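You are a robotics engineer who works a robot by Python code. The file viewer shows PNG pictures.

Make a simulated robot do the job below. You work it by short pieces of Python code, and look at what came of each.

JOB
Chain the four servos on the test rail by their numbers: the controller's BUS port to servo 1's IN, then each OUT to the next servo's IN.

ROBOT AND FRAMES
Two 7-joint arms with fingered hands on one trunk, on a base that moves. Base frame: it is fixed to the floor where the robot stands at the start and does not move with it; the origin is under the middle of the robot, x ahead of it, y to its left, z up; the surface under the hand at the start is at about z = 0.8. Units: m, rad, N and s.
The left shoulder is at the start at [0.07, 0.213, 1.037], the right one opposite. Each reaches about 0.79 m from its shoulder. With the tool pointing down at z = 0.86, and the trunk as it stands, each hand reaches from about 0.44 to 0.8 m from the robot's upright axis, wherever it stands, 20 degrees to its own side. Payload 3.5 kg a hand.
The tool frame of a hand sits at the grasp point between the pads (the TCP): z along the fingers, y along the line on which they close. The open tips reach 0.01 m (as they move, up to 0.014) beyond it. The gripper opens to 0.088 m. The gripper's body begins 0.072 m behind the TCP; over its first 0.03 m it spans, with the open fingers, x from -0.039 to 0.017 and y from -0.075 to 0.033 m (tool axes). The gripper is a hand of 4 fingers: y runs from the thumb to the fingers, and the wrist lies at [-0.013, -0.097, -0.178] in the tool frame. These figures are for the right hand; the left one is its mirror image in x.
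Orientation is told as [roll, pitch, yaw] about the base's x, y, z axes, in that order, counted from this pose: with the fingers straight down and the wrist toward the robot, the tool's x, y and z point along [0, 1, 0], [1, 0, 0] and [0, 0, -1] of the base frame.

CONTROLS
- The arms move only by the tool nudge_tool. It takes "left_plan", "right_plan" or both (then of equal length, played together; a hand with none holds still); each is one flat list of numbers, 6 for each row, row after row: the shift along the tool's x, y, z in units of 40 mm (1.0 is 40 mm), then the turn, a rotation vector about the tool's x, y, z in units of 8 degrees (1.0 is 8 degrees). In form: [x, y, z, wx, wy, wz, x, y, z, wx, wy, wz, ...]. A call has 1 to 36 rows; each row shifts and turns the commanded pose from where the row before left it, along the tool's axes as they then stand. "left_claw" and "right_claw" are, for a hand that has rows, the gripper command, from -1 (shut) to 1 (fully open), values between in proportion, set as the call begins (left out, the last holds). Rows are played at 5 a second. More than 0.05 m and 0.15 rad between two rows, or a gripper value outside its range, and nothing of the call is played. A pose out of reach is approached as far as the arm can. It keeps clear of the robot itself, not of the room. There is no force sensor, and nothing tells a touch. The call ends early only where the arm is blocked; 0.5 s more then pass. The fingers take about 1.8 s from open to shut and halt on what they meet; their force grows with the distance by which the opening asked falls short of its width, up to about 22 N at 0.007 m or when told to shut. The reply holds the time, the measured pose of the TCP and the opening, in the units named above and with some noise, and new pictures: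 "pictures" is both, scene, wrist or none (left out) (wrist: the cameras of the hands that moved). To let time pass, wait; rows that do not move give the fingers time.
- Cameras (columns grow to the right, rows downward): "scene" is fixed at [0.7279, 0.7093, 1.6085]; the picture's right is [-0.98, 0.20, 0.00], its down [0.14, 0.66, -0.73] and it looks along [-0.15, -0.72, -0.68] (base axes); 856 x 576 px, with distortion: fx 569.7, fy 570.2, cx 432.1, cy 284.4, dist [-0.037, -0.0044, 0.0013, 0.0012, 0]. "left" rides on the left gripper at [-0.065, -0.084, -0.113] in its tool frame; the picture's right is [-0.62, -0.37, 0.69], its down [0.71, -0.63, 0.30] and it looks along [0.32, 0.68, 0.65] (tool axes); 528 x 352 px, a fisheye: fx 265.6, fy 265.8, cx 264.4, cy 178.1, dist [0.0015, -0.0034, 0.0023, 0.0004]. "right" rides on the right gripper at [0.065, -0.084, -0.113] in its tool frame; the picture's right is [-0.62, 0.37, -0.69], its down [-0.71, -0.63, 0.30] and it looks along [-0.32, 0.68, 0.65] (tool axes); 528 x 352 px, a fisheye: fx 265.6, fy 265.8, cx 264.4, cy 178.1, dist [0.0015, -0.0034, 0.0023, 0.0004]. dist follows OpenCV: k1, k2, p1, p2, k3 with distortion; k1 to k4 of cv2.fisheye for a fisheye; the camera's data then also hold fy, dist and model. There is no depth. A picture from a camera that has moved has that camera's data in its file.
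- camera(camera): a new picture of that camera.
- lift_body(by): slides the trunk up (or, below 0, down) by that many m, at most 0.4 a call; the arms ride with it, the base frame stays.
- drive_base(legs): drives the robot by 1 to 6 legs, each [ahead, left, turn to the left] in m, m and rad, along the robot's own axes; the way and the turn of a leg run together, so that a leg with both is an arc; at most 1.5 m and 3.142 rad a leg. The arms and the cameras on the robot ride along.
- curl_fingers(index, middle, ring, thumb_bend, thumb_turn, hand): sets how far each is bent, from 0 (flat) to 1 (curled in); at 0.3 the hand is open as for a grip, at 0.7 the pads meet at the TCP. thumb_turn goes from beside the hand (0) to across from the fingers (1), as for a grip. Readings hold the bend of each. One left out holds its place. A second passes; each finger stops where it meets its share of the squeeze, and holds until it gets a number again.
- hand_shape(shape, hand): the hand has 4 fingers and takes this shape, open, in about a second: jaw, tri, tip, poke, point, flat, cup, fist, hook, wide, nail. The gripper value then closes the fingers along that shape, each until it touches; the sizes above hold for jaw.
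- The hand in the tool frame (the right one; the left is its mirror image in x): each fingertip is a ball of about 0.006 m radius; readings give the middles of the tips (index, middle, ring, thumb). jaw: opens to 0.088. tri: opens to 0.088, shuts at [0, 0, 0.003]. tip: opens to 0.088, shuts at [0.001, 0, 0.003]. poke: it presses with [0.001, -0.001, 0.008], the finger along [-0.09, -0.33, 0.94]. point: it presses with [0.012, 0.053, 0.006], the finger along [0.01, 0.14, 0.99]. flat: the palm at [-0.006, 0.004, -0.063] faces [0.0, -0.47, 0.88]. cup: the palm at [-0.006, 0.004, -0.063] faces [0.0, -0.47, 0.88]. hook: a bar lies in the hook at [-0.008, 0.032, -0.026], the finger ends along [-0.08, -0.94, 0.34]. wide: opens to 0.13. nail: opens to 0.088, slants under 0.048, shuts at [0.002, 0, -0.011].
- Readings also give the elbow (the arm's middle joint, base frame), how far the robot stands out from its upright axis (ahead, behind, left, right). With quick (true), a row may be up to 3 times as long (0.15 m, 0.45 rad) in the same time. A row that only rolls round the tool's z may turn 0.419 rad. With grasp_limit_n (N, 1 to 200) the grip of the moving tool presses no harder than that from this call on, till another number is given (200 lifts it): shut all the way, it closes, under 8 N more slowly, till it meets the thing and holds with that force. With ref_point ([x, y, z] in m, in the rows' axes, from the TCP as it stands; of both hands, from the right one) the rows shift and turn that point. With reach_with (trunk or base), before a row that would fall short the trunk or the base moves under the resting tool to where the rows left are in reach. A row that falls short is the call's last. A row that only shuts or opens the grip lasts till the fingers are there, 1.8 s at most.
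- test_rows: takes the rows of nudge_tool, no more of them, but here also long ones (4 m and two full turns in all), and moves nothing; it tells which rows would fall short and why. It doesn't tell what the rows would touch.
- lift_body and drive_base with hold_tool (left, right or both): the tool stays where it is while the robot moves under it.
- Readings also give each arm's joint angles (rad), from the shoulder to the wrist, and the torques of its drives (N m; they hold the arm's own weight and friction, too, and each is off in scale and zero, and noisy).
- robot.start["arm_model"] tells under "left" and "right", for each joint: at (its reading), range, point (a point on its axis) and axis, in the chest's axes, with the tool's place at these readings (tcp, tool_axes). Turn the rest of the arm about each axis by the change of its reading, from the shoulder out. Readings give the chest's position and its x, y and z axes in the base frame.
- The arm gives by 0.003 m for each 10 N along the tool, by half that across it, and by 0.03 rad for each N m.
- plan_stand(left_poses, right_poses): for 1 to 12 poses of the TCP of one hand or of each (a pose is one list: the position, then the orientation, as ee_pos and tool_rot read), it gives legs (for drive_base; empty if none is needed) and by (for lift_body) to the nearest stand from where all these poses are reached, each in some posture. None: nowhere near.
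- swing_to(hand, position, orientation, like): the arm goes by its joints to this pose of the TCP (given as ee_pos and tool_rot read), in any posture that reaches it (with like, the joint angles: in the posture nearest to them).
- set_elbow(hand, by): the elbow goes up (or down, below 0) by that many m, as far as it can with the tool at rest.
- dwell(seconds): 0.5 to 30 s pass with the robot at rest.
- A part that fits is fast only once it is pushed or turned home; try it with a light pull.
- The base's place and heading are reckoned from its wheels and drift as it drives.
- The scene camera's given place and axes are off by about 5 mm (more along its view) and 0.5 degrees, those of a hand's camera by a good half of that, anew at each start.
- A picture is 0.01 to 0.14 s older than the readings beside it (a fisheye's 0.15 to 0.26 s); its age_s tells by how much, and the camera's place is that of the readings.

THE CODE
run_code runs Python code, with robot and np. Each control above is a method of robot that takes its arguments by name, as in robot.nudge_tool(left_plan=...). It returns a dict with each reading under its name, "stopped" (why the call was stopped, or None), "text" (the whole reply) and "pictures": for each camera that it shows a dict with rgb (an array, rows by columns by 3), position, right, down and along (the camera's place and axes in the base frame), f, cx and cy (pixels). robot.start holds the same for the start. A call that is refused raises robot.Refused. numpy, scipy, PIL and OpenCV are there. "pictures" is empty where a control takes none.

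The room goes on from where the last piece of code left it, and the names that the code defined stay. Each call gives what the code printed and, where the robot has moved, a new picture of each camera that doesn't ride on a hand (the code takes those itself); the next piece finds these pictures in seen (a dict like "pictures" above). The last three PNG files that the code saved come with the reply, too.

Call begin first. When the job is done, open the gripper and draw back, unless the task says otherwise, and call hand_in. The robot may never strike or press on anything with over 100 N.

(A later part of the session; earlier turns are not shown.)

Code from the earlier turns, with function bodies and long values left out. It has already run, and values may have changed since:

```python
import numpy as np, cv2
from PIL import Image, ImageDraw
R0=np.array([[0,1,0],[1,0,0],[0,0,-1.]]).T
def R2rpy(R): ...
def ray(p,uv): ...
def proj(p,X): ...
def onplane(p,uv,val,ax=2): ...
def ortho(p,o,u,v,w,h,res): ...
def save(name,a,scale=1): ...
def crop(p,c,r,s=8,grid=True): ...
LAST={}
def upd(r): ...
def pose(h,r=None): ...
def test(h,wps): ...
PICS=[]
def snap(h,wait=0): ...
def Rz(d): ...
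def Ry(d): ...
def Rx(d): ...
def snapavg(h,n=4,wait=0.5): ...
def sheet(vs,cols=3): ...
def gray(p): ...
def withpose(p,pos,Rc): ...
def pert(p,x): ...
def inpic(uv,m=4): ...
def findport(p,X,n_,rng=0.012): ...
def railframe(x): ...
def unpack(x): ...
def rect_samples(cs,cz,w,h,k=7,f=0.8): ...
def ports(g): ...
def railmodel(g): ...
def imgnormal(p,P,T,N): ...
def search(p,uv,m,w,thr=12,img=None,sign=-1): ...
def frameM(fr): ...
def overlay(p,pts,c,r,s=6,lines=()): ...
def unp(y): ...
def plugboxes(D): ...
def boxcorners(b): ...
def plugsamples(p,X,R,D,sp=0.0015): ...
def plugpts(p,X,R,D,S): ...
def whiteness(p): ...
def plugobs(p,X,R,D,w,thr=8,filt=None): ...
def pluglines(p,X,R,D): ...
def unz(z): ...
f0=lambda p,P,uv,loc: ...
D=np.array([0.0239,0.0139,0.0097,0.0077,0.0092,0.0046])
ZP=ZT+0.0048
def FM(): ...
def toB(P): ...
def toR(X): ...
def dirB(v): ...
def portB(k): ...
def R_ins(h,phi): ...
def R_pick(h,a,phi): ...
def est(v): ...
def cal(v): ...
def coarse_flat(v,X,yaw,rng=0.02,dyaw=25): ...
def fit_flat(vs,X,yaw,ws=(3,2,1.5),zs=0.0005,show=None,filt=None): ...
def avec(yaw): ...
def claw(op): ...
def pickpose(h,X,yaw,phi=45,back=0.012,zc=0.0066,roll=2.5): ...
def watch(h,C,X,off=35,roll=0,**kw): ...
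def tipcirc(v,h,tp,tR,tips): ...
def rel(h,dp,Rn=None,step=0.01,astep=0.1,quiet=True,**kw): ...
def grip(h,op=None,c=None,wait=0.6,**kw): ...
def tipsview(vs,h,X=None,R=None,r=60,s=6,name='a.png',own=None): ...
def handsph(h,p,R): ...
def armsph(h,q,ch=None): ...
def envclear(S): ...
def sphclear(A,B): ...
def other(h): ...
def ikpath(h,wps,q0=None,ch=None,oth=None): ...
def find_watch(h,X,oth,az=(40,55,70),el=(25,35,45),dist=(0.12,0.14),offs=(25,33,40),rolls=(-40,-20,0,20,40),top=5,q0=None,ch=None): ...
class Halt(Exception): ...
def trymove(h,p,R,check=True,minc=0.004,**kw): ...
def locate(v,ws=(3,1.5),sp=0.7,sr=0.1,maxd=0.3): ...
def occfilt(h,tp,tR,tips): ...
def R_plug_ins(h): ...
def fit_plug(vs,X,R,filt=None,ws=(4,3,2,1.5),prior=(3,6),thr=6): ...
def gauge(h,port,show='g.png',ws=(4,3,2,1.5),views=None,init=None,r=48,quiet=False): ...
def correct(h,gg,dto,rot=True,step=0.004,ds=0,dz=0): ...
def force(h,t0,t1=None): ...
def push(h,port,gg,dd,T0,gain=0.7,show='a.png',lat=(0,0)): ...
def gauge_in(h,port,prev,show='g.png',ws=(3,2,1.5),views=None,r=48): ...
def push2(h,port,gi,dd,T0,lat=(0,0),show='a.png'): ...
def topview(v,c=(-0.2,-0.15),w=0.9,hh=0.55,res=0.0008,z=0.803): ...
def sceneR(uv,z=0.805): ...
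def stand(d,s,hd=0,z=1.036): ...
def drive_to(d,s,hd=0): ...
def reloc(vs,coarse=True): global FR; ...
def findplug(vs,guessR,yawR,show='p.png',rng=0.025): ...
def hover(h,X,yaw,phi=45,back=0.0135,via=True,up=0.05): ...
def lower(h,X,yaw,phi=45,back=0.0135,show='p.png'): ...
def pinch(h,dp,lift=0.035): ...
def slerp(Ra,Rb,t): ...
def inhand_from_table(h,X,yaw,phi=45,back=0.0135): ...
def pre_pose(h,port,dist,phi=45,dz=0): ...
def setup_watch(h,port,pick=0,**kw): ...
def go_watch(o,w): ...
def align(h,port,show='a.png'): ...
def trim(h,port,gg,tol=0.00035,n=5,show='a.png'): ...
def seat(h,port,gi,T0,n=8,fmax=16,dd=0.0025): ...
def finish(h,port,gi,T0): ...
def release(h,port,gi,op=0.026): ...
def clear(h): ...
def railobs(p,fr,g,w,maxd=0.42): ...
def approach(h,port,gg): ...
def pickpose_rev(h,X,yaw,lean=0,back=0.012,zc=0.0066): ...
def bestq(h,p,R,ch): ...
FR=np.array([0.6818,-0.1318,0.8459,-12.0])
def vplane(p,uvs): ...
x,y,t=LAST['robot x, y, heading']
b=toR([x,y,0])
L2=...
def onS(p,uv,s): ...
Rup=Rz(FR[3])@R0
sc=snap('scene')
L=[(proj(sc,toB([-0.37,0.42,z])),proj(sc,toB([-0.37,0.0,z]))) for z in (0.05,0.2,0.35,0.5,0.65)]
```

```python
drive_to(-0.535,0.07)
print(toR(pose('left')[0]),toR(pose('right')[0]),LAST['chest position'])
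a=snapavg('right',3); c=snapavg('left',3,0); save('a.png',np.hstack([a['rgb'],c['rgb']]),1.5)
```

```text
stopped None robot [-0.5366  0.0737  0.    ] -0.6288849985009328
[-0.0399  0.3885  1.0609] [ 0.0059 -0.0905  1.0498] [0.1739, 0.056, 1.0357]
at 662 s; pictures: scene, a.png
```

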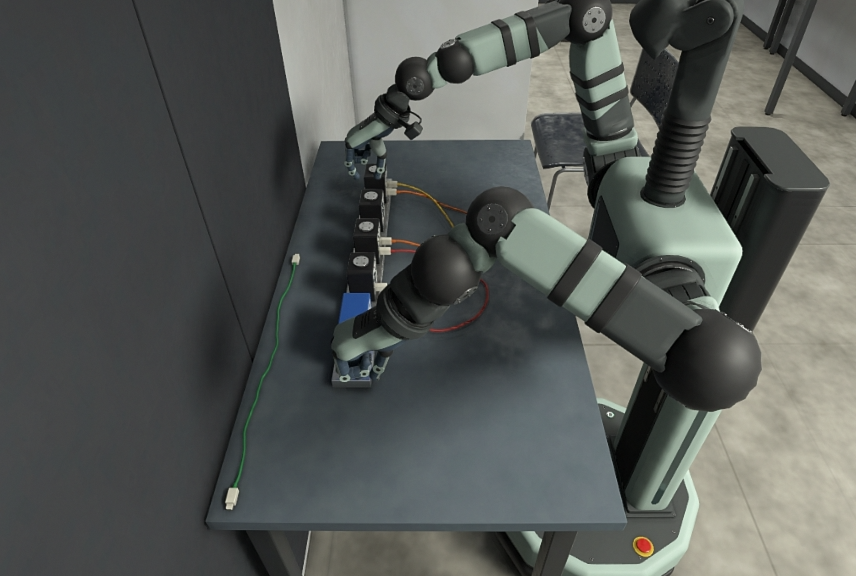

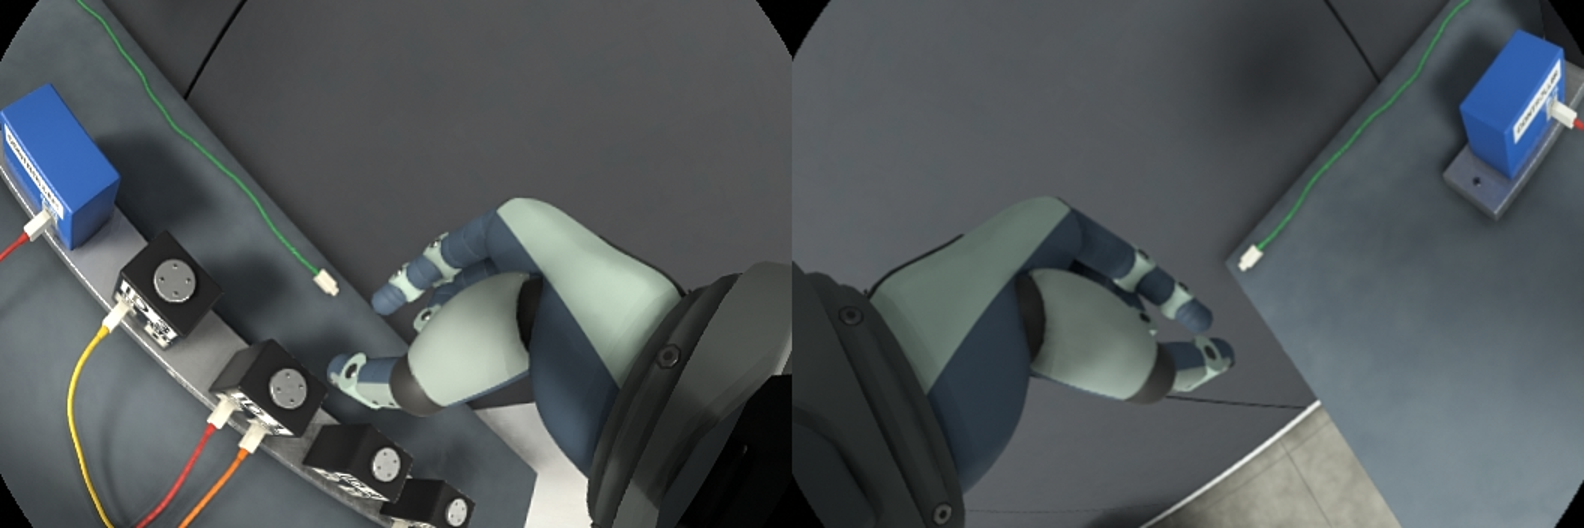

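```python
ca,cc=cal(a),cal(c)
def darkline(p,uvs):
    g=p['rgb'].astype(float).mean(2); out=[]
    for u,v in uvs:
        xs=np.arange(u-5,u+6); row=g[v,xs]; w=np.clip(np.median(row)-row-5,0,None); out.append(((w*xs).sum()/w.sum(),v))
    return out
u1=darkline(ca,[(161,3),(143,30),(127,60)]); u2=darkline(cc,[(358,3),(374,27),(390,49)]); print(u1,u2)
o1,d1=vplane(ca,u1); o2,d2=vplane(cc,u2)
for i in range(3):
    t=np.linalg.solve(np.array([d1[i],-d2[i]]).T,o2-o1); print('seam',o1+t[0]*d1[i])
XR,yR=findplug([a],toR(onplane(ca,(219,190),0.805)),-90,show='p.png',rng=0.015)
XL,yL=findplug([c],toR(onplane(cc,(303,175),0.805)),90,show='q.png',rng=0.015)
for hh,X,yw in (('left',XL,yL),('right',XR,yR)):
    p,R=pickpose_rev(hh,X,yw); wp=[(p+dirB([-0.04,0,0.15]),R),(p+dirB([-0.01,0,0.06]),R),(p,R)]
    print(hh,toR(p),np.round(R2rpy(R),3),test(hh,wp)[:100],ikpath(hh,wp))
```

```text
[(np.float64(159.99347826086958), 3), (np.float64(142.74074074074073), 30), (np.float64(125.50232558139535), 60)] [(np.float64(357.77433628318585), 3), (np.float64(374.2946428571429), 27), (np.float64(387.9746835443038), 49)]
seam [0.2268 0.1433]
seam [0.2268 0.1434]
seam [0.2268 0.1437]
match 0.90
plug [ 0.836  -0.3089  0.8047] rail [ 0.1888 -0.1467  0.8047] yaw -101.7 rel -89.8 n 54 res px 0.1
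match 0.91
plug [0.9562 0.26   0.8048] rail [0.1889 0.4348 0.8048] yaw 78.5 rel 90.4 n 53 res px 0.11
left [0.1897 0.423  0.8099] [ 0.     0.    -0.201] every row is in reach
left fingertips at the last pose, as now bent (base frame): [[0.962, 0.247, 0. (array([ 1.6966,  0.3725,  0.7417,  0.4388,  0.5556, -0.505 , -0.9742]), np.float64(0.0001290145359198465), np.float64(0.25045527404711), np.float64(-0.006094982603646923), np.float64(0.29825614945243667))
right [ 0.1895 -0.1348  0.8099] [ 0.     0.    -0.204] every row is in reach
right fingertips at the last pose, as now bent (base frame): [[0.856, -0.302,  (array([ 1.8888,  0.0461,  0.1291,  0.8135,  0.1064, -0.4266, -0.1401]), np.float64(5.353214819354867e-05), np.float64(0.17802183541794792), np.float64(-0.006096582504942369), np.float64(0.3116384550386161))
at 662 s; pictures: scene, p.png, q.png
```

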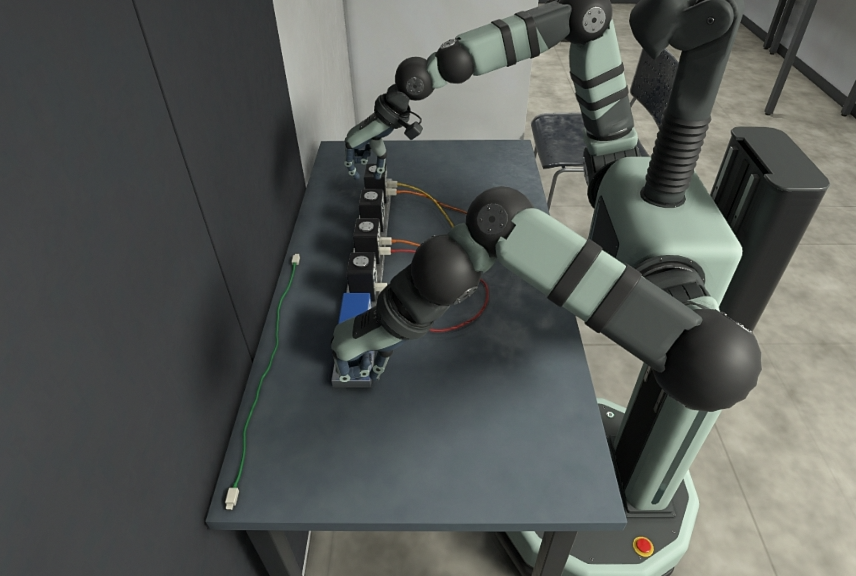

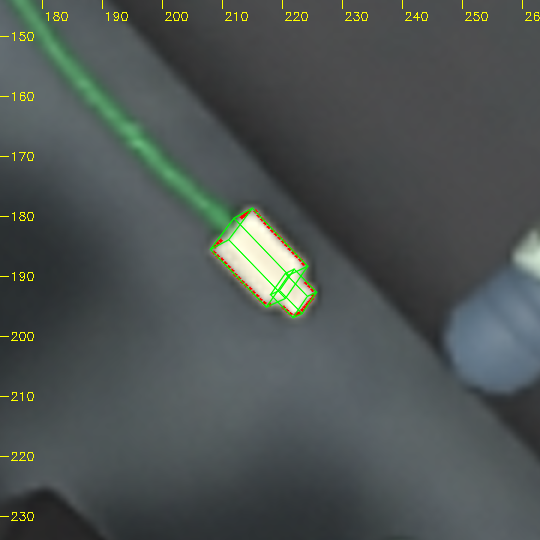

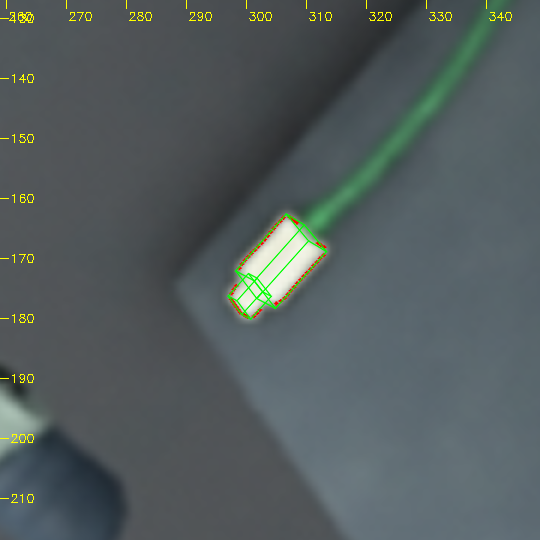

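```python
for v in PICS[-10:]: print(v['id'],v['cam'],toR(v['position']).round(3), toR(v['tp']).round(3) if 'tp' in v else '')
rs=[v for v in PICS[-10:] if v['cam']=='right' and abs(toR(v['tp'])[2]-0.9666)<0.003][-1]; ls=[v for v in PICS[-10:] if v['cam']=='left' and abs(toR(v['tp'])[2]-1.017)<0.004][-1]
tp,tR=est(rs); print(rs['tips'], tR.T@(cal(ls)['position']-tp))
ims=[]
for xx in (0.008,-0.02):
    im=ortho(cal(ls),tp+tR@np.array([xx,0,-0.05]),tR[:,1],tR[:,2],0.14,0.14,0.0002).copy()
    for yy in np.arange(-0.06,0.061,0.01):
        px=int((yy+0.07)/0.0002); cv2.line(im,(px,0),(px,700),(255,255,0) if abs(yy)>1e-6 else (255,0,0),1); cv2.putText(im,'%d'%round(yy*1e3),(px+2,15),0,.45,(255,0,0),1)
    for zz in np.arange(-0.11,0.011,0.01):
        py=int((zz+0.12)/0.0002); cv2.line(im,(0,py),(20,py),(255,255,0),1); cv2.putText(im,'%d'%round(zz*1e3),(22,py+4),0,.45,(255,0,0),1)
    ims.append(im)
save('p.png',np.hstack(ims))
```

```text
389 right [-0.039 -0.125  0.942] [-0.014 -0.005  0.845]
390 left [-0.086  0.106  0.907] [0.023 0.001 0.938]
391 right [-0.05  -0.155  0.972] [-0.024 -0.035  0.876]
392 left [-0.086  0.106  0.906] [0.024 0.001 0.938]
393 right [-0.07  -0.172  1.064] [-0.044 -0.053  0.967]
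394 left [-0.135  0.167  0.986] [-0.026  0.059  1.017]
395 scene [-0.127  0.827  1.608] 
396 scene [-0.127  0.827  1.608] 
397 right [-0.077 -0.024  1.163] [ 0.008 -0.09   1.049]
398 left [-0.121  0.324  1.173] [-0.037  0.39   1.061]
[[-0.0002, 0.0189, 0.0032], [-0.0088, -0.0028, -0.0387], [-0.0208, -0.0061, -0.047], [0.0008, -0.0197, 0.0031]] [-0.2059 -0.0409  0.1111]
at 662 s; pictures: p.png
```

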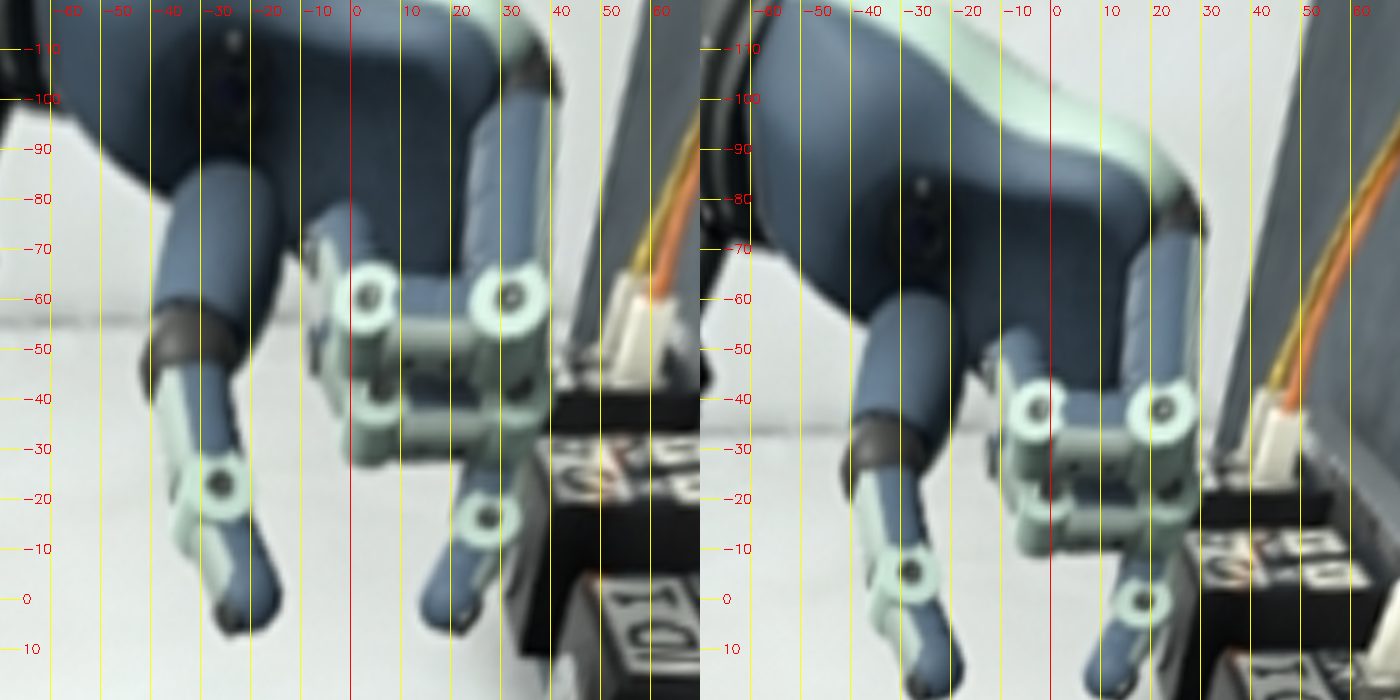

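```python
WALL=0.2265
for hh in ('left','right'):
    r=upd(robot.hand_shape(shape='point',hand=hh)); print(hh,r[hh+'_fingertips'],r[hh+'_bend'])
def hookpose(hh,X,yaw,off,z,back=0.013,tilt=-4):
    R=Rz(FR[3])@Ry(-tilt)@R0
    P=X-back*avec(yaw)+dirB([off,0,0]); P[2]=z
    return P-R@np.array(LAST[hh+'_fingertips'][0]),R
for hh,X,yw in (('left',XL,yL),('right',XR,yR)):
    p,R=hookpose(hh,X,yw,0.0165,0.8078); wp=[(p+dirB([-0.04,0,0.15]),R),(p+dirB([-0.01,0,0.06]),R),(p,R),(p+dirB([-0.028,0,0]),R)]
    print(hh,toR(p),'z axis',R[:,2]@FM()[1],test(hh,wp)[:22],ikpath(hh,wp))
    S=handsph(hh,*wp[-1]); print([round(envclear(S[i:i+1]),3) for i in range(len(S))])
```

```text
left [[-0.0116, 0.0542, -0.0007], [0.0079, -0.006, -0.0441], [0.0202, -0.0088, -0.0477], [-0.0164, 0.0285, -0.0238]] [0.27, 0.96, 0.96, 0.99, 0.58]
right [[0.0129, 0.0564, -0.0015], [-0.0077, -0.0065, -0.0444], [-0.0208, -0.0089, -0.0478], [0.0157, 0.028, -0.0234]] [0.26, 0.96, 0.96, 0.96, 0.58]
left [0.1536 0.4325 0.8116] z axis [-0.0698  0.     -0.9976] every row is in reach
 (array([ 1.9049,  0.6522,  0.8254,  1.0082,  0.6915, -0.2432, -1.0115]), np.float64(0.0001357069182544121), np.float64(0.2454094533688831), np.float64(-0.0043658263182918405), np.float64(0.3014127608773052))
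[np.float64(-0.004), np.float64(0.023), np.float64(0.028), np.float64(0.017), np.float64(0.041), np.float64(0.069), np.float64(0.053), np.float64(0.082), np.float64(0.104), np.float64(0.139), np.float64(0.115), np.float64(0.137)]
right [ 0.1489 -0.1466  0.8102] z axis [-0.0698  0.     -0.9976] every row is in reach
 (array([ 2.1206,  0.1061,  0.1237,  1.2738,  0.1175, -0.2697, -0.1489]), np.float64(3.841870374718331e-05), np.float64(0.15842230743950347), np.float64(-0.005760563603754862), np.float64(0.31304346778144193))
[np.float64(-0.006), np.float64(0.021), np.float64(0.027), np.float64(0.016), np.float64(0.021), np.float64(0.016), np.float64(0.049), np.float64(0.012), np.float64(0.006), np.float64(0.048), np.float64(0.012), np.float64(0.035)]
at 666 s; pictures: scene
```

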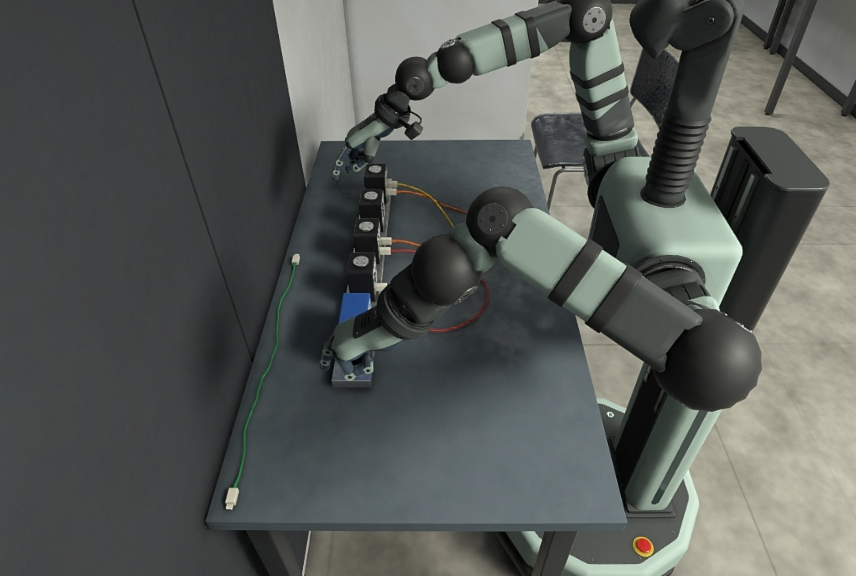

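```python
TILT={'left':-4,'right':-12}; GP={'left':(XL,yL),'right':(XR,yR)}; ims=[]
for hh in ('left','right'):
    X,yw=GP[hh]; p,R=hookpose(hh,X,yw,0.0165,0.8078,tilt=TILT[hh])
    S=handsph(hh,p+dirB([-0.028,0,0]),R); print([round(float(envclear(S[i:i+1])),3) for i in range(len(S))])
    trymove(hh,p+dirB([-0.04,0,0.15]),R); trymove(hh,p+dirB([-0.012,0,0.04]),R,step=0.015)
    v=snapavg(hh,3); cv=cal(v); GP[hh]=fit_flat([cv],X,yw,zs=0.0002)
    tp,tR=est(v); print('tip',toR(tp+tR@np.array(v['tips'][0])))
    ims.append(overlay(cv,[],proj(cv,X),90,4,[(pluglines(cv,GP[hh][0],Rz(GP[hh][1]),D),(0,255,0)),(tipcirc(cv,hh,tp,tR,v['tips']),(255,0,0))]))
save('p.png',np.hstack(ims))
```

```text
[-0.004, 0.023, 0.028, 0.017, 0.041, 0.069, 0.053, 0.082, 0.104, 0.139, 0.115, 0.137]
left at [0.8809 0.2757 0.9598] err mm [-1.1  2.4 -1.8] deg [ 0.1 -0.1  0.1] open 0.0 t 668.3
left at [0.9075 0.2654 0.8522] err mm [-1.9 -2.2  0.6] deg [ 0.1 -0.1  0.1] open 0.0 t 670.9
plug [0.9534 0.2584 0.8048] rail [0.1866 0.4327 0.8048] yaw 78.5 rel 90.4 n 56 res px 0.12
tip [0.193  0.4194 0.8494]
[0.003, 0.026, 0.032, 0.028, 0.033, 0.033, 0.052, 0.035, 0.031, 0.068, 0.032, 0.056]
right at [ 0.7614 -0.2916  0.9699] err mm [-1.9  0.7  1.2] deg [-0.2  0.2  0.2] open 0.0807 t 673.0
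right at [ 0.793  -0.3002  0.859 ] err mm [ 2.3 -2.1  0.3] deg [ 0.2 -0.3  0.2] open 0.0807 t 675.2
plug [ 0.8356 -0.3095  0.8047] rail [ 0.1886 -0.1474  0.8047] yaw -101.2 rel -89.3 n 57 res px 0.21
tip [ 0.1956 -0.1349  0.8481]
at 676 s; pictures: scene, p.png
```

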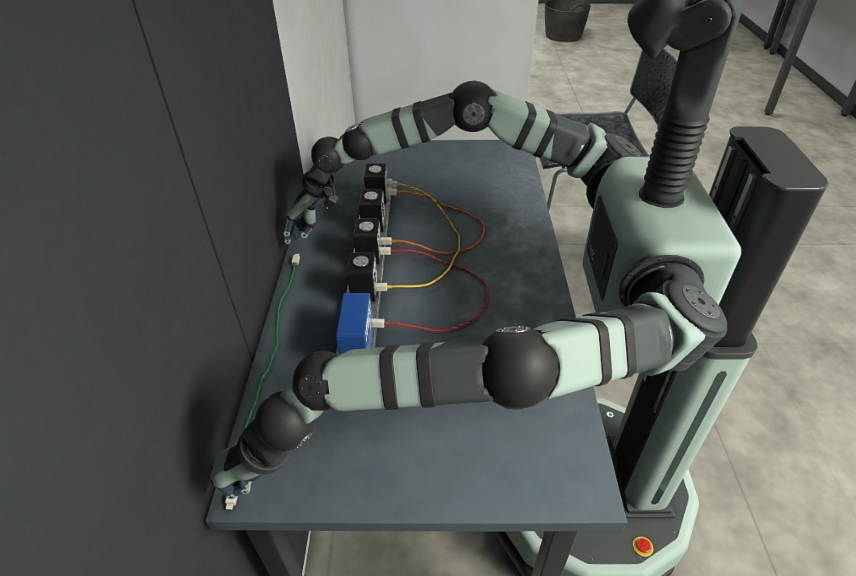

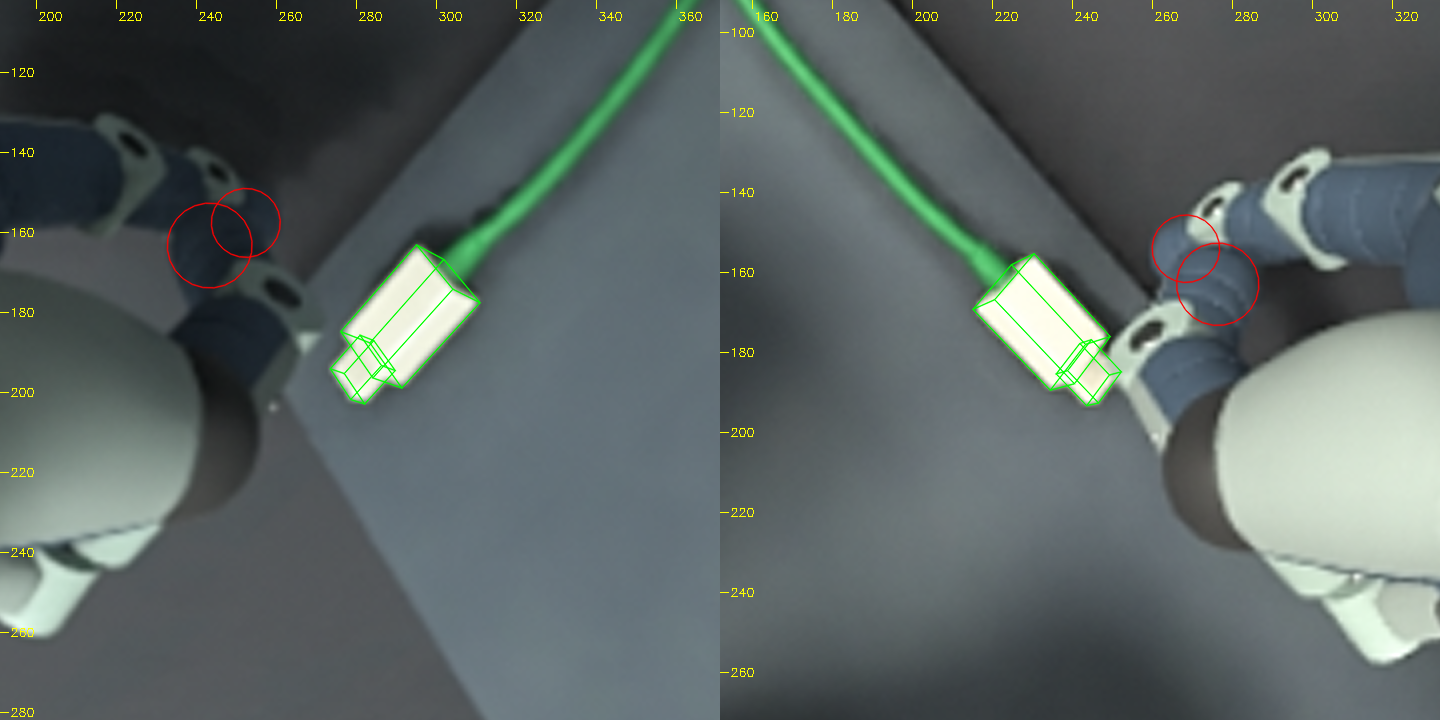

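```python
def tipnow(hh,show=None,X=None,yw=None):
    v=snapavg(hh,3); tp,tR=est(v); t=tp+tR@np.array(v['tips'][0]); print('tip',toR(t),'tq',LAST[hh+'_joint torques']); return v,t
def hook(hh,pull=0.026,back=0.017):
    X,yw=GP[hh]; P=X-back*avec(yw)+dirB([0.0165,0,0]); P[2]=0.8078; ims=[]
    v,t=tipnow(hh); rel(hh,P+[0,0,0.014]-t,step=0.008)
    v,t=tipnow(hh); rel(hh,P-t,step=0.004)
    v,t=tipnow(hh); ims.append(crop(v,proj(cal(v),X),70,4))
    if abs(t[2]-0.8078)>0.0012: rel(hh,[0,0,0.8078-t[2]],step=0.002)
    rel(hh,dirB([-pull,0,0]),step=0.003); v,t=tipnow(hh); ims.append(crop(v,proj(cal(v),t),70,4))
    rel(hh,dirB([0.004,0,0]),step=0.003); rel(hh,dirB([0,0,0.04]),step=0.008); v,t2=tipnow(hh); ims.append(crop(v,proj(cal(v),t),70,4))
    save('q.png',np.hstack(ims)); return v
v=hook('left')
```

```text
tip [0.1932 0.4191 0.8494] tq [11.19, -4.51, 4.31, -2.98, -0.9, 0.07, 0.16]
tip [0.2045 0.4154 0.8225] tq [11.72, -3.01, 3.9, -3.16, -0.89, 0.1, 0.16]
tip [0.2029 0.4183 0.8078] tq [11.71, -3.25, 3.93, -3.22, -0.89, 0.08, 0.17]
tip [0.1782 0.4174 0.8072] tq [10.77, -4.78, 4.88, -2.6, -0.92, 0.07, 0.17]
tip [0.181  0.4178 0.8476] tq [10.78, -4.89, 4.73, -2.62, -0.95, 0.08, 0.18]
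at 685 s; pictures: scene, q.png
```

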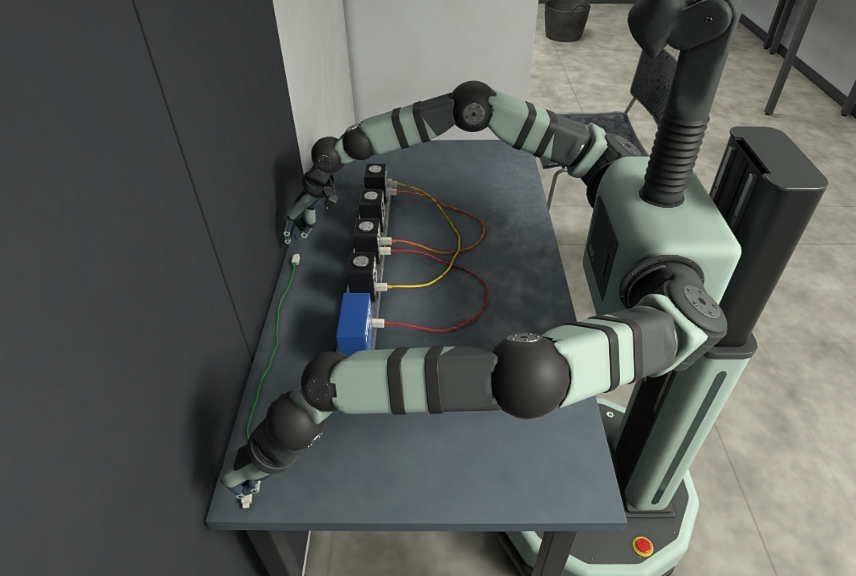

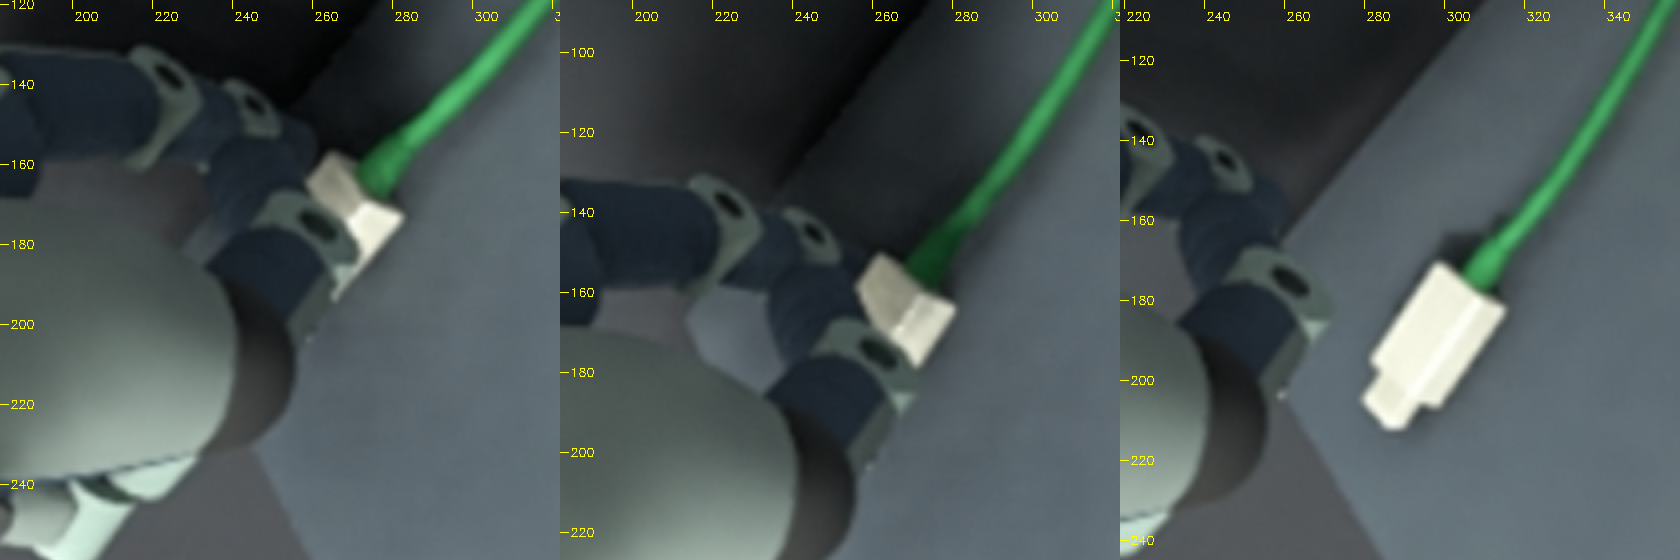

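```python
v2=hook('right')
GP['left']=findplug([v],toR(GP['left'][0])+[-0.022,0,0],97,show='a.png',rng=0.015)
GP['right']=findplug([v2],toR(GP['right'][0])+[-0.022,0,0],-97,show='b.png',rng=0.015)
```

```text
tip [ 0.1956 -0.1352  0.8483] tq [17.32, -0.09, 0.82, -5.78, -0.08, 0.25, -0.05]
tip [ 0.2031 -0.1289  0.8204] tq [17.67, 0.02, 0.73, -5.96, -0.05, 0.25, -0.04]
tip [ 0.2045 -0.1316  0.8085] tq [17.87, -0.2, 0.72, -5.77, -0.07, 0.23, -0.05]
tip [ 0.1791 -0.1306  0.808 ] tq [16.74, -0.13, 0.95, -5.49, -0.08, 0.25, -0.04]
tip [ 0.1838 -0.1304  0.8483] tq [17.0, -0.42, 0.83, -5.51, -0.09, 0.29, -0.05]
match 0.92
plug [0.9295 0.2618 0.8045] rail [0.1624 0.431  0.8045] yaw 87.4 rel 99.3 n 58 res px 0.08
match 0.91
plug [ 0.8114 -0.3016  0.8044] rail [ 0.1632 -0.1446  0.8044] yaw -112.2 rel -100.3 n 58 res px 0.2
at 695 s; pictures: scene, q.png, a.png, b.png
```

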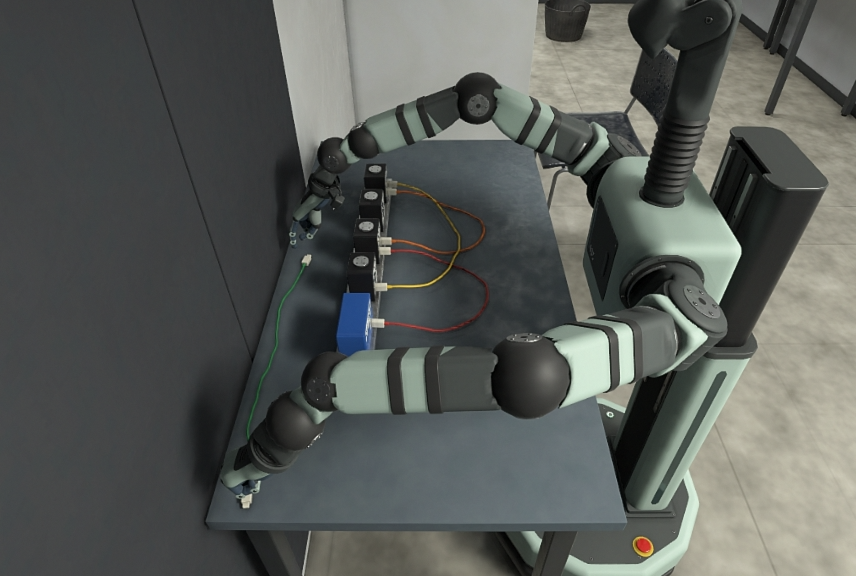

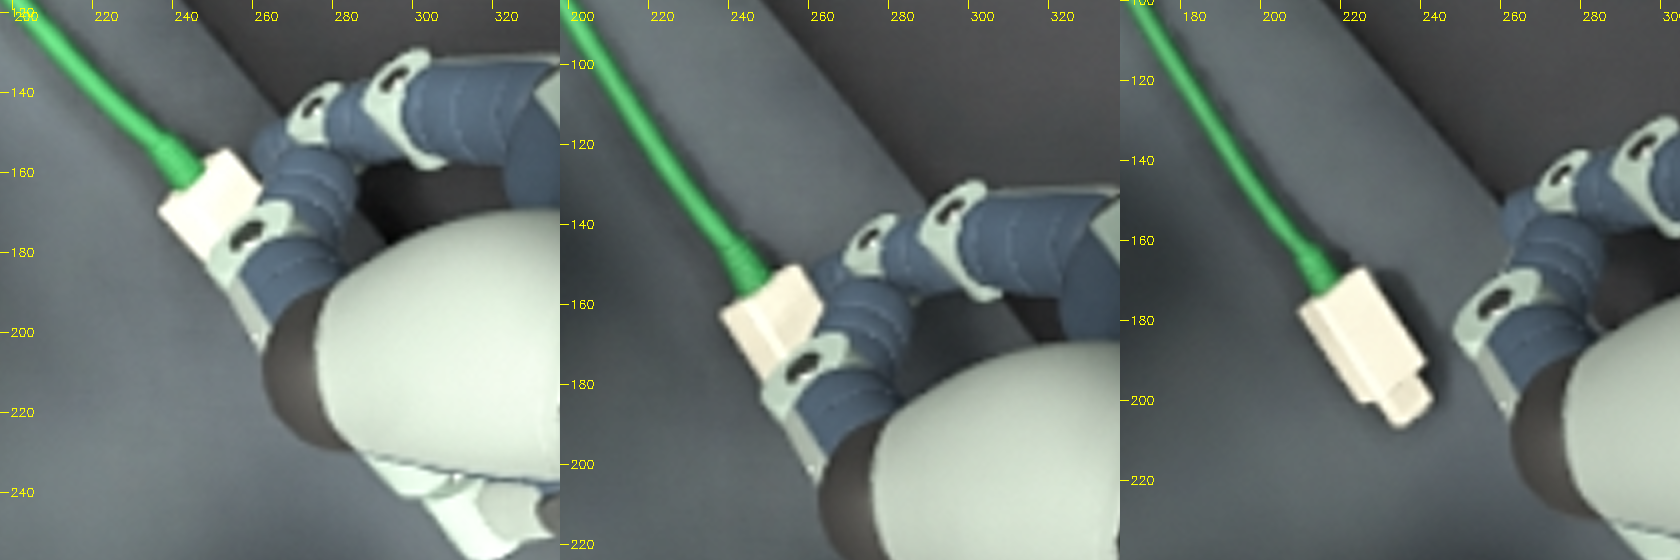

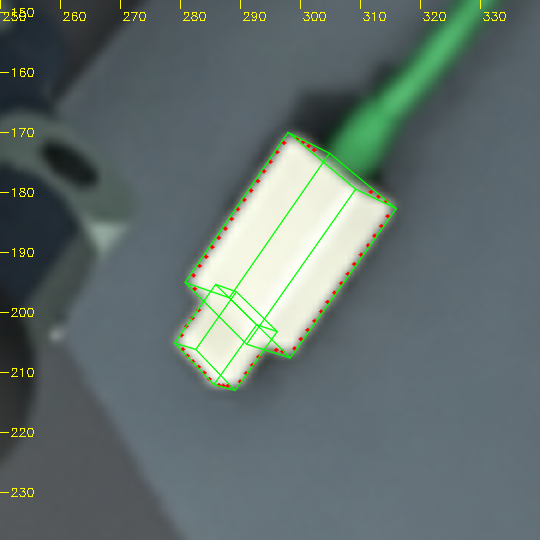

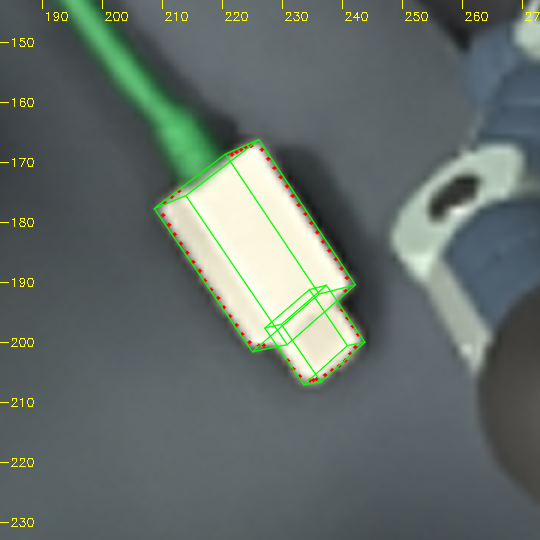

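```python
ims=[]
for hh in ('left','right'):
    X,yw=GP[hh]; p,R=pickpose_rev(hh,X,yw)
    trymove(hh,pose(hh)[0]+[0,0,0.07],pose(hh)[1],step=0.02)
    upd(robot.hand_shape(shape='tip',hand=hh)); grip(hh,0.024)
    S=handsph(hh,p,R); print([round(float(envclear(S[i:i+1])),3) for i in range(len(S))])
    trymove(hh,p+[0,0,0.09],R,step=0.02); trymove(hh,p+[0,0,0.035],R,step=0.015)
    v=snapavg(hh,3); cv=cal(v); GP[hh]=fit_flat([cv],X,yw,zs=0.0002)
    tp,tR=est(v); print('tips',v['tips'][0],v['tips'][3])
    ims.append(overlay(cv,[],proj(cv,X),90,4,[(pluglines(cv,GP[hh][0],Rz(GP[hh][1]),D),(0,255,0)),(tipcirc(cv,hh,tp,tR,v['tips']),(255,0,0))]))
save('p.png',np.hstack(ims))
```

```text
left at [0.897  0.2662 0.9202] err mm [ 0.7  0.4 -1.1] deg [-0.  -0.   0.1] open 0.0 t 696.4
[-0.006, 0.023, 0.028, 0.014, 0.037, 0.065, 0.03, 0.066, 0.081, 0.113, 0.107, 0.124]
left at [0.931  0.248  0.9011] err mm [ 1.4 -1.9  1.2] deg [-0.2  0.2 -0.2] open 0.0223 t 700.8
left at [0.9276 0.2507 0.8439] err mm [-2.   0.8 -1. ] deg [0.2 0.  0.3] open 0.0223 t 701.9
plug [0.9287 0.2617 0.8047] rail [0.1617 0.4308 0.8047] yaw 87.6 rel 99.6 n 45 res px 0.18
tips [0.0006, 0.0186, 0.0042] [-0.0008, -0.0191, 0.0033]
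right at [ 0.7812 -0.2927  0.9298] err mm [0.1 0.8 0.9] deg [0. 0. 0.] open 0.0807 t 703.8
[-0.006, 0.022, 0.028, 0.014, 0.037, 0.057, 0.029, 0.048, 0.025, 0.043, 0.025, 0.044]
right at [ 0.8156 -0.2915  0.8974] err mm [-0.9 -0.6 -2.5] deg [-0.1  0.2 -0.2] open 0.0239 t 708.4
right at [ 0.8196 -0.293   0.8471] err mm [ 3.1 -2.1  2.2] deg [-0.1  0.2 -0.1] open 0.0239 t 709.5
plug [ 0.8107 -0.3016  0.8047] rail [ 0.1626 -0.1448  0.8047] yaw -112.2 rel -100.3 n 51 res px 0.21
tips [-0.0003, 0.0175, 0.0025] [-0.0002, -0.0191, 0.0029]
at 710 s; pictures: scene, p.png
```

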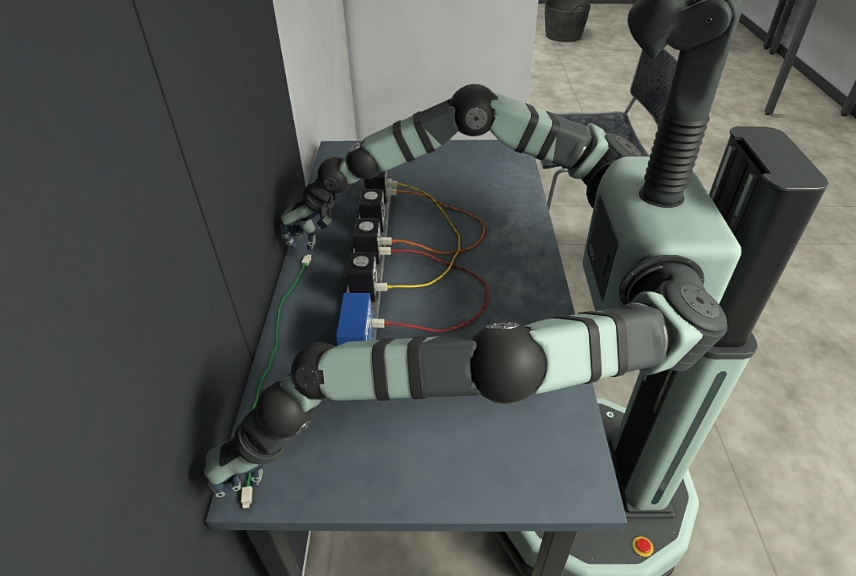

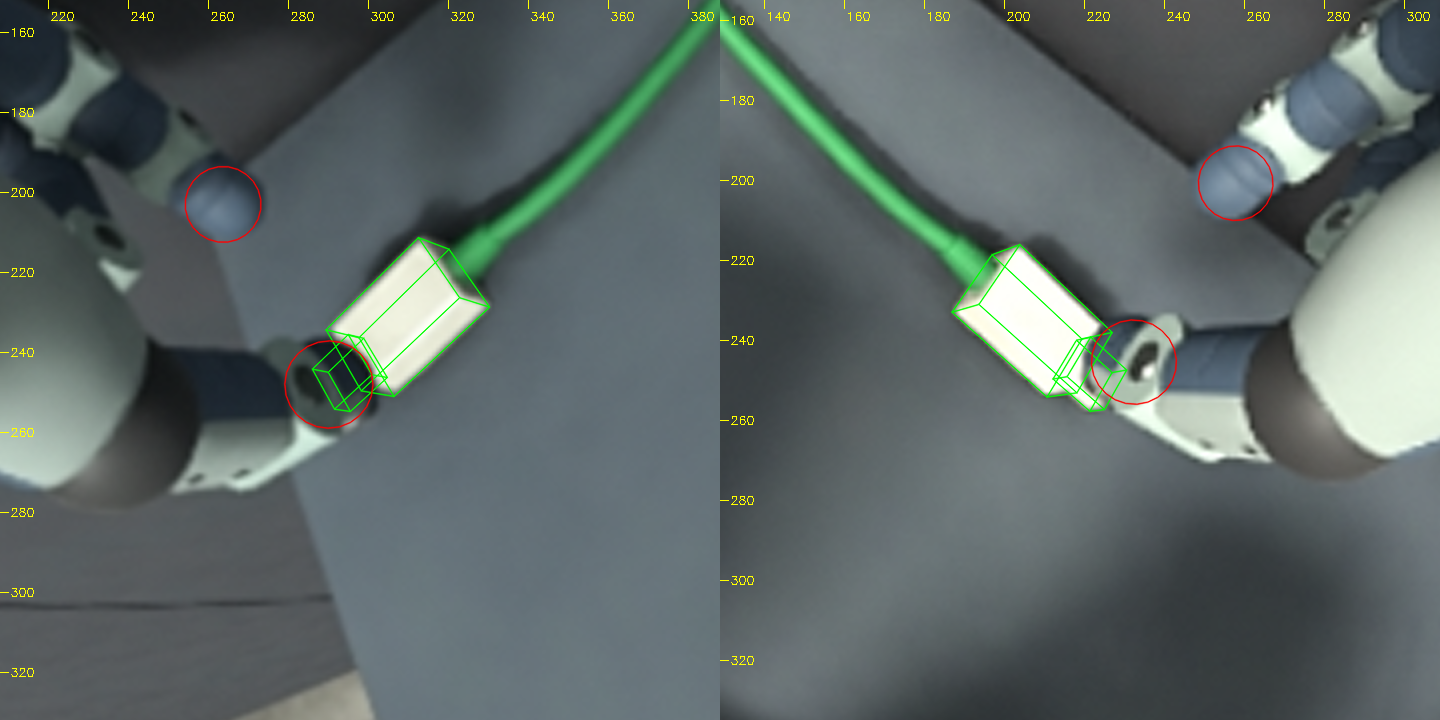

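```python
ims=[]
for hh in ('left','right'):
    X,yw=GP[hh]; p,R=pickpose_rev(hh,X,yw,zc=0.0058)
    v=snapavg(hh,3); rel(hh,p+[0,0,0.012]-est(v)[0],R,step=0.008)
    v=snapavg(hh,3); dp=p-est(v)[0]; print('to go',dp)
    v=pinch(hh,dp,lift=0.02); ims.append(np.array(Image.open('q.png')))
save('q.png',np.vstack(ims),0.8)
```

```text
to go [-0.001   0.0016 -0.0132]
down [0.1623 0.4205 0.8108] force [-0.2 -0.3 -2.3]
open 0.0056 [-0.0014, 0.0088, 0.0039] [0.0012, -0.0109, 0.0022]
open 0.0057 [-0.0014, 0.0088, 0.0039] [-0.0011, -0.0109, 0.0027]
to go [ 0.002  -0.0002 -0.0112]
down [ 0.1663 -0.134   0.8102] force [-0.2 -0.7 -2.2]
open 0.0061 [0.0013, 0.008, 0.0034] [0.0041, -0.0115, 0.0026]
open 0.0052 [0.0017, 0.0091, 0.0025] [-0.0067, -0.0092, 0.0011]
at 732 s; pictures: scene, q.png
```

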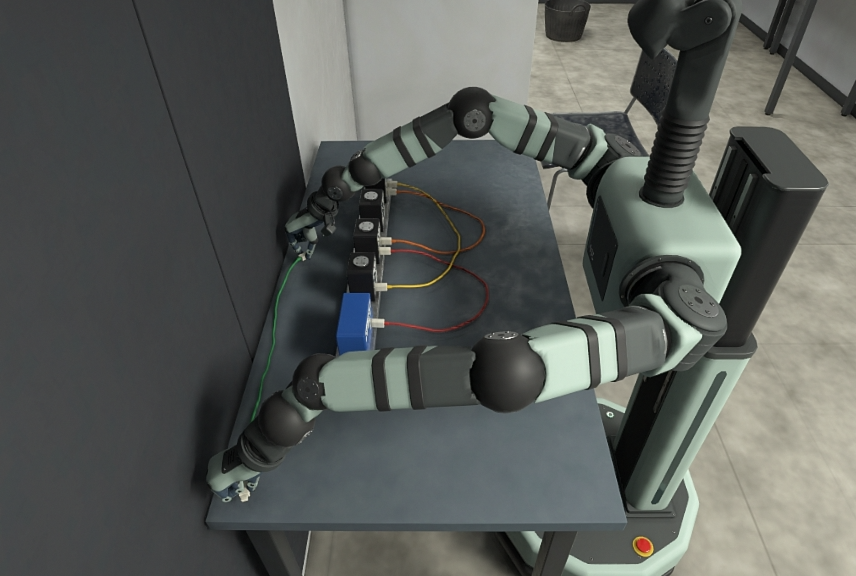

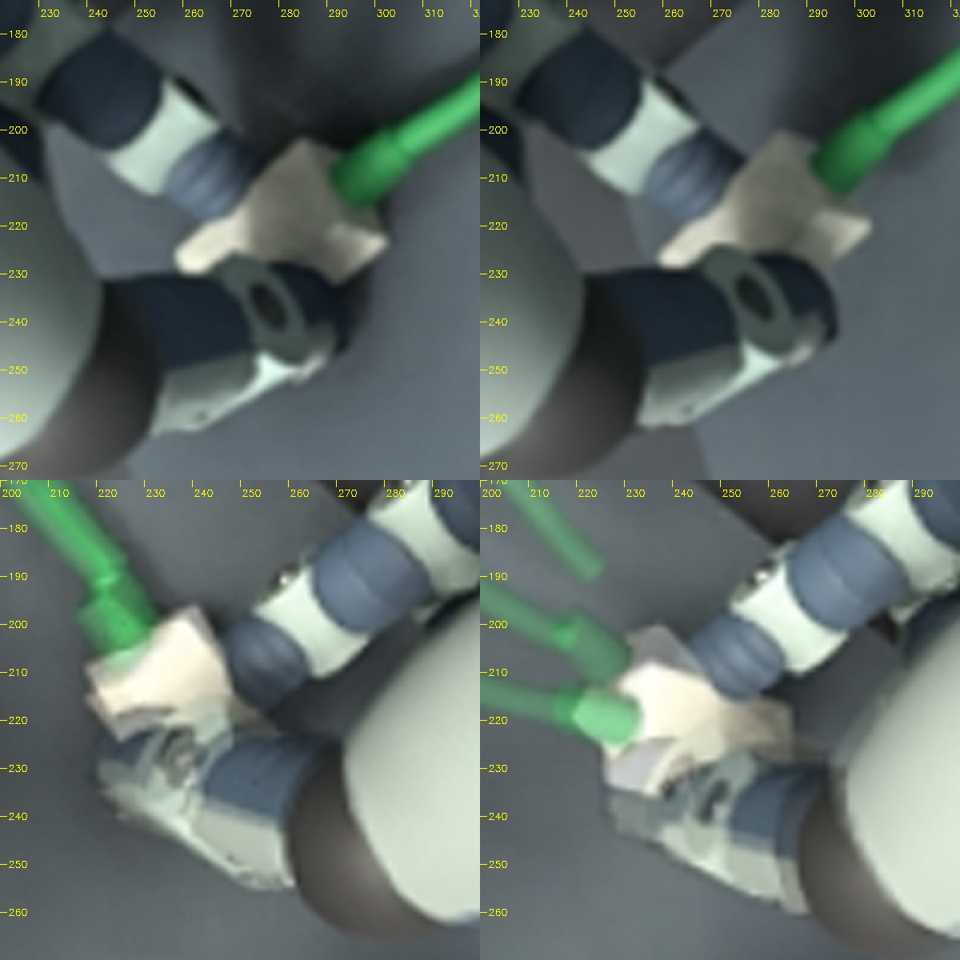

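```python
ims=[]
for i in range(6):
    v=snap('right',0.5); ims.append(crop(v,(245,220),45,4)); print(LAST['clock'],LAST['right_opening'],LAST['right_fingertips'][0],LAST['right_fingertips'][3],LAST['right_bend'],'L',LAST['left_fingertips'][0],LAST['left_fingertips'][3])
save('q.png',np.vstack([np.hstack(ims[:3]),np.hstack(ims[3:])]))
```

```text
732.5 0.0058 [0.0009, 0.0094, 0.0043] [0.0028, -0.0099, 0.0013] [0.65, 1.0, 1.0, 0.66, 1.0] L [-0.0014, 0.0088, 0.0039] [-0.0025, -0.0115, 0.002]
733.4 0.0054 [0.0007, 0.0091, 0.0046] [-0.0066, -0.0096, 0.0006] [0.67, 1.0, 1.0, 0.66, 1.0] L [-0.0019, 0.0093, 0.0042] [0.0068, -0.0097, 0.0002]
734.4 0.0056 [0.0007, 0.0091, 0.0046] [0.0054, -0.0112, 0.0016] [0.66, 1.0, 1.0, 0.66, 0.99] L [-0.0009, 0.0086, 0.0039] [-0.0027, -0.0111, 0.0013]
735.3 0.0055 [0.0007, 0.0091, 0.0046] [0.003, -0.0094, 0.0016] [0.66, 1.0, 1.0, 0.66, 1.0] L [-0.0009, 0.0086, 0.0039] [-0.0067, -0.0098, 0.002]
735.8 0.0055 [0.0007, 0.0091, 0.0046] [0.0016, -0.0099, 0.0022] [0.66, 1.0, 1.0, 0.66, 1.0] L [-0.0002, 0.0097, 0.004] [-0.004, -0.0103, 0.0012]
736.8 0.0054 [0.0021, 0.0083, 0.0042] [-0.0056, -0.0089, 0.0017] [0.67, 1.0, 1.0, 0.66, 1.0] L [-0.0023, 0.0074, 0.0027] [0.0094, -0.0095, 0.0009]
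at 737 s; pictures: scene, q.png
```

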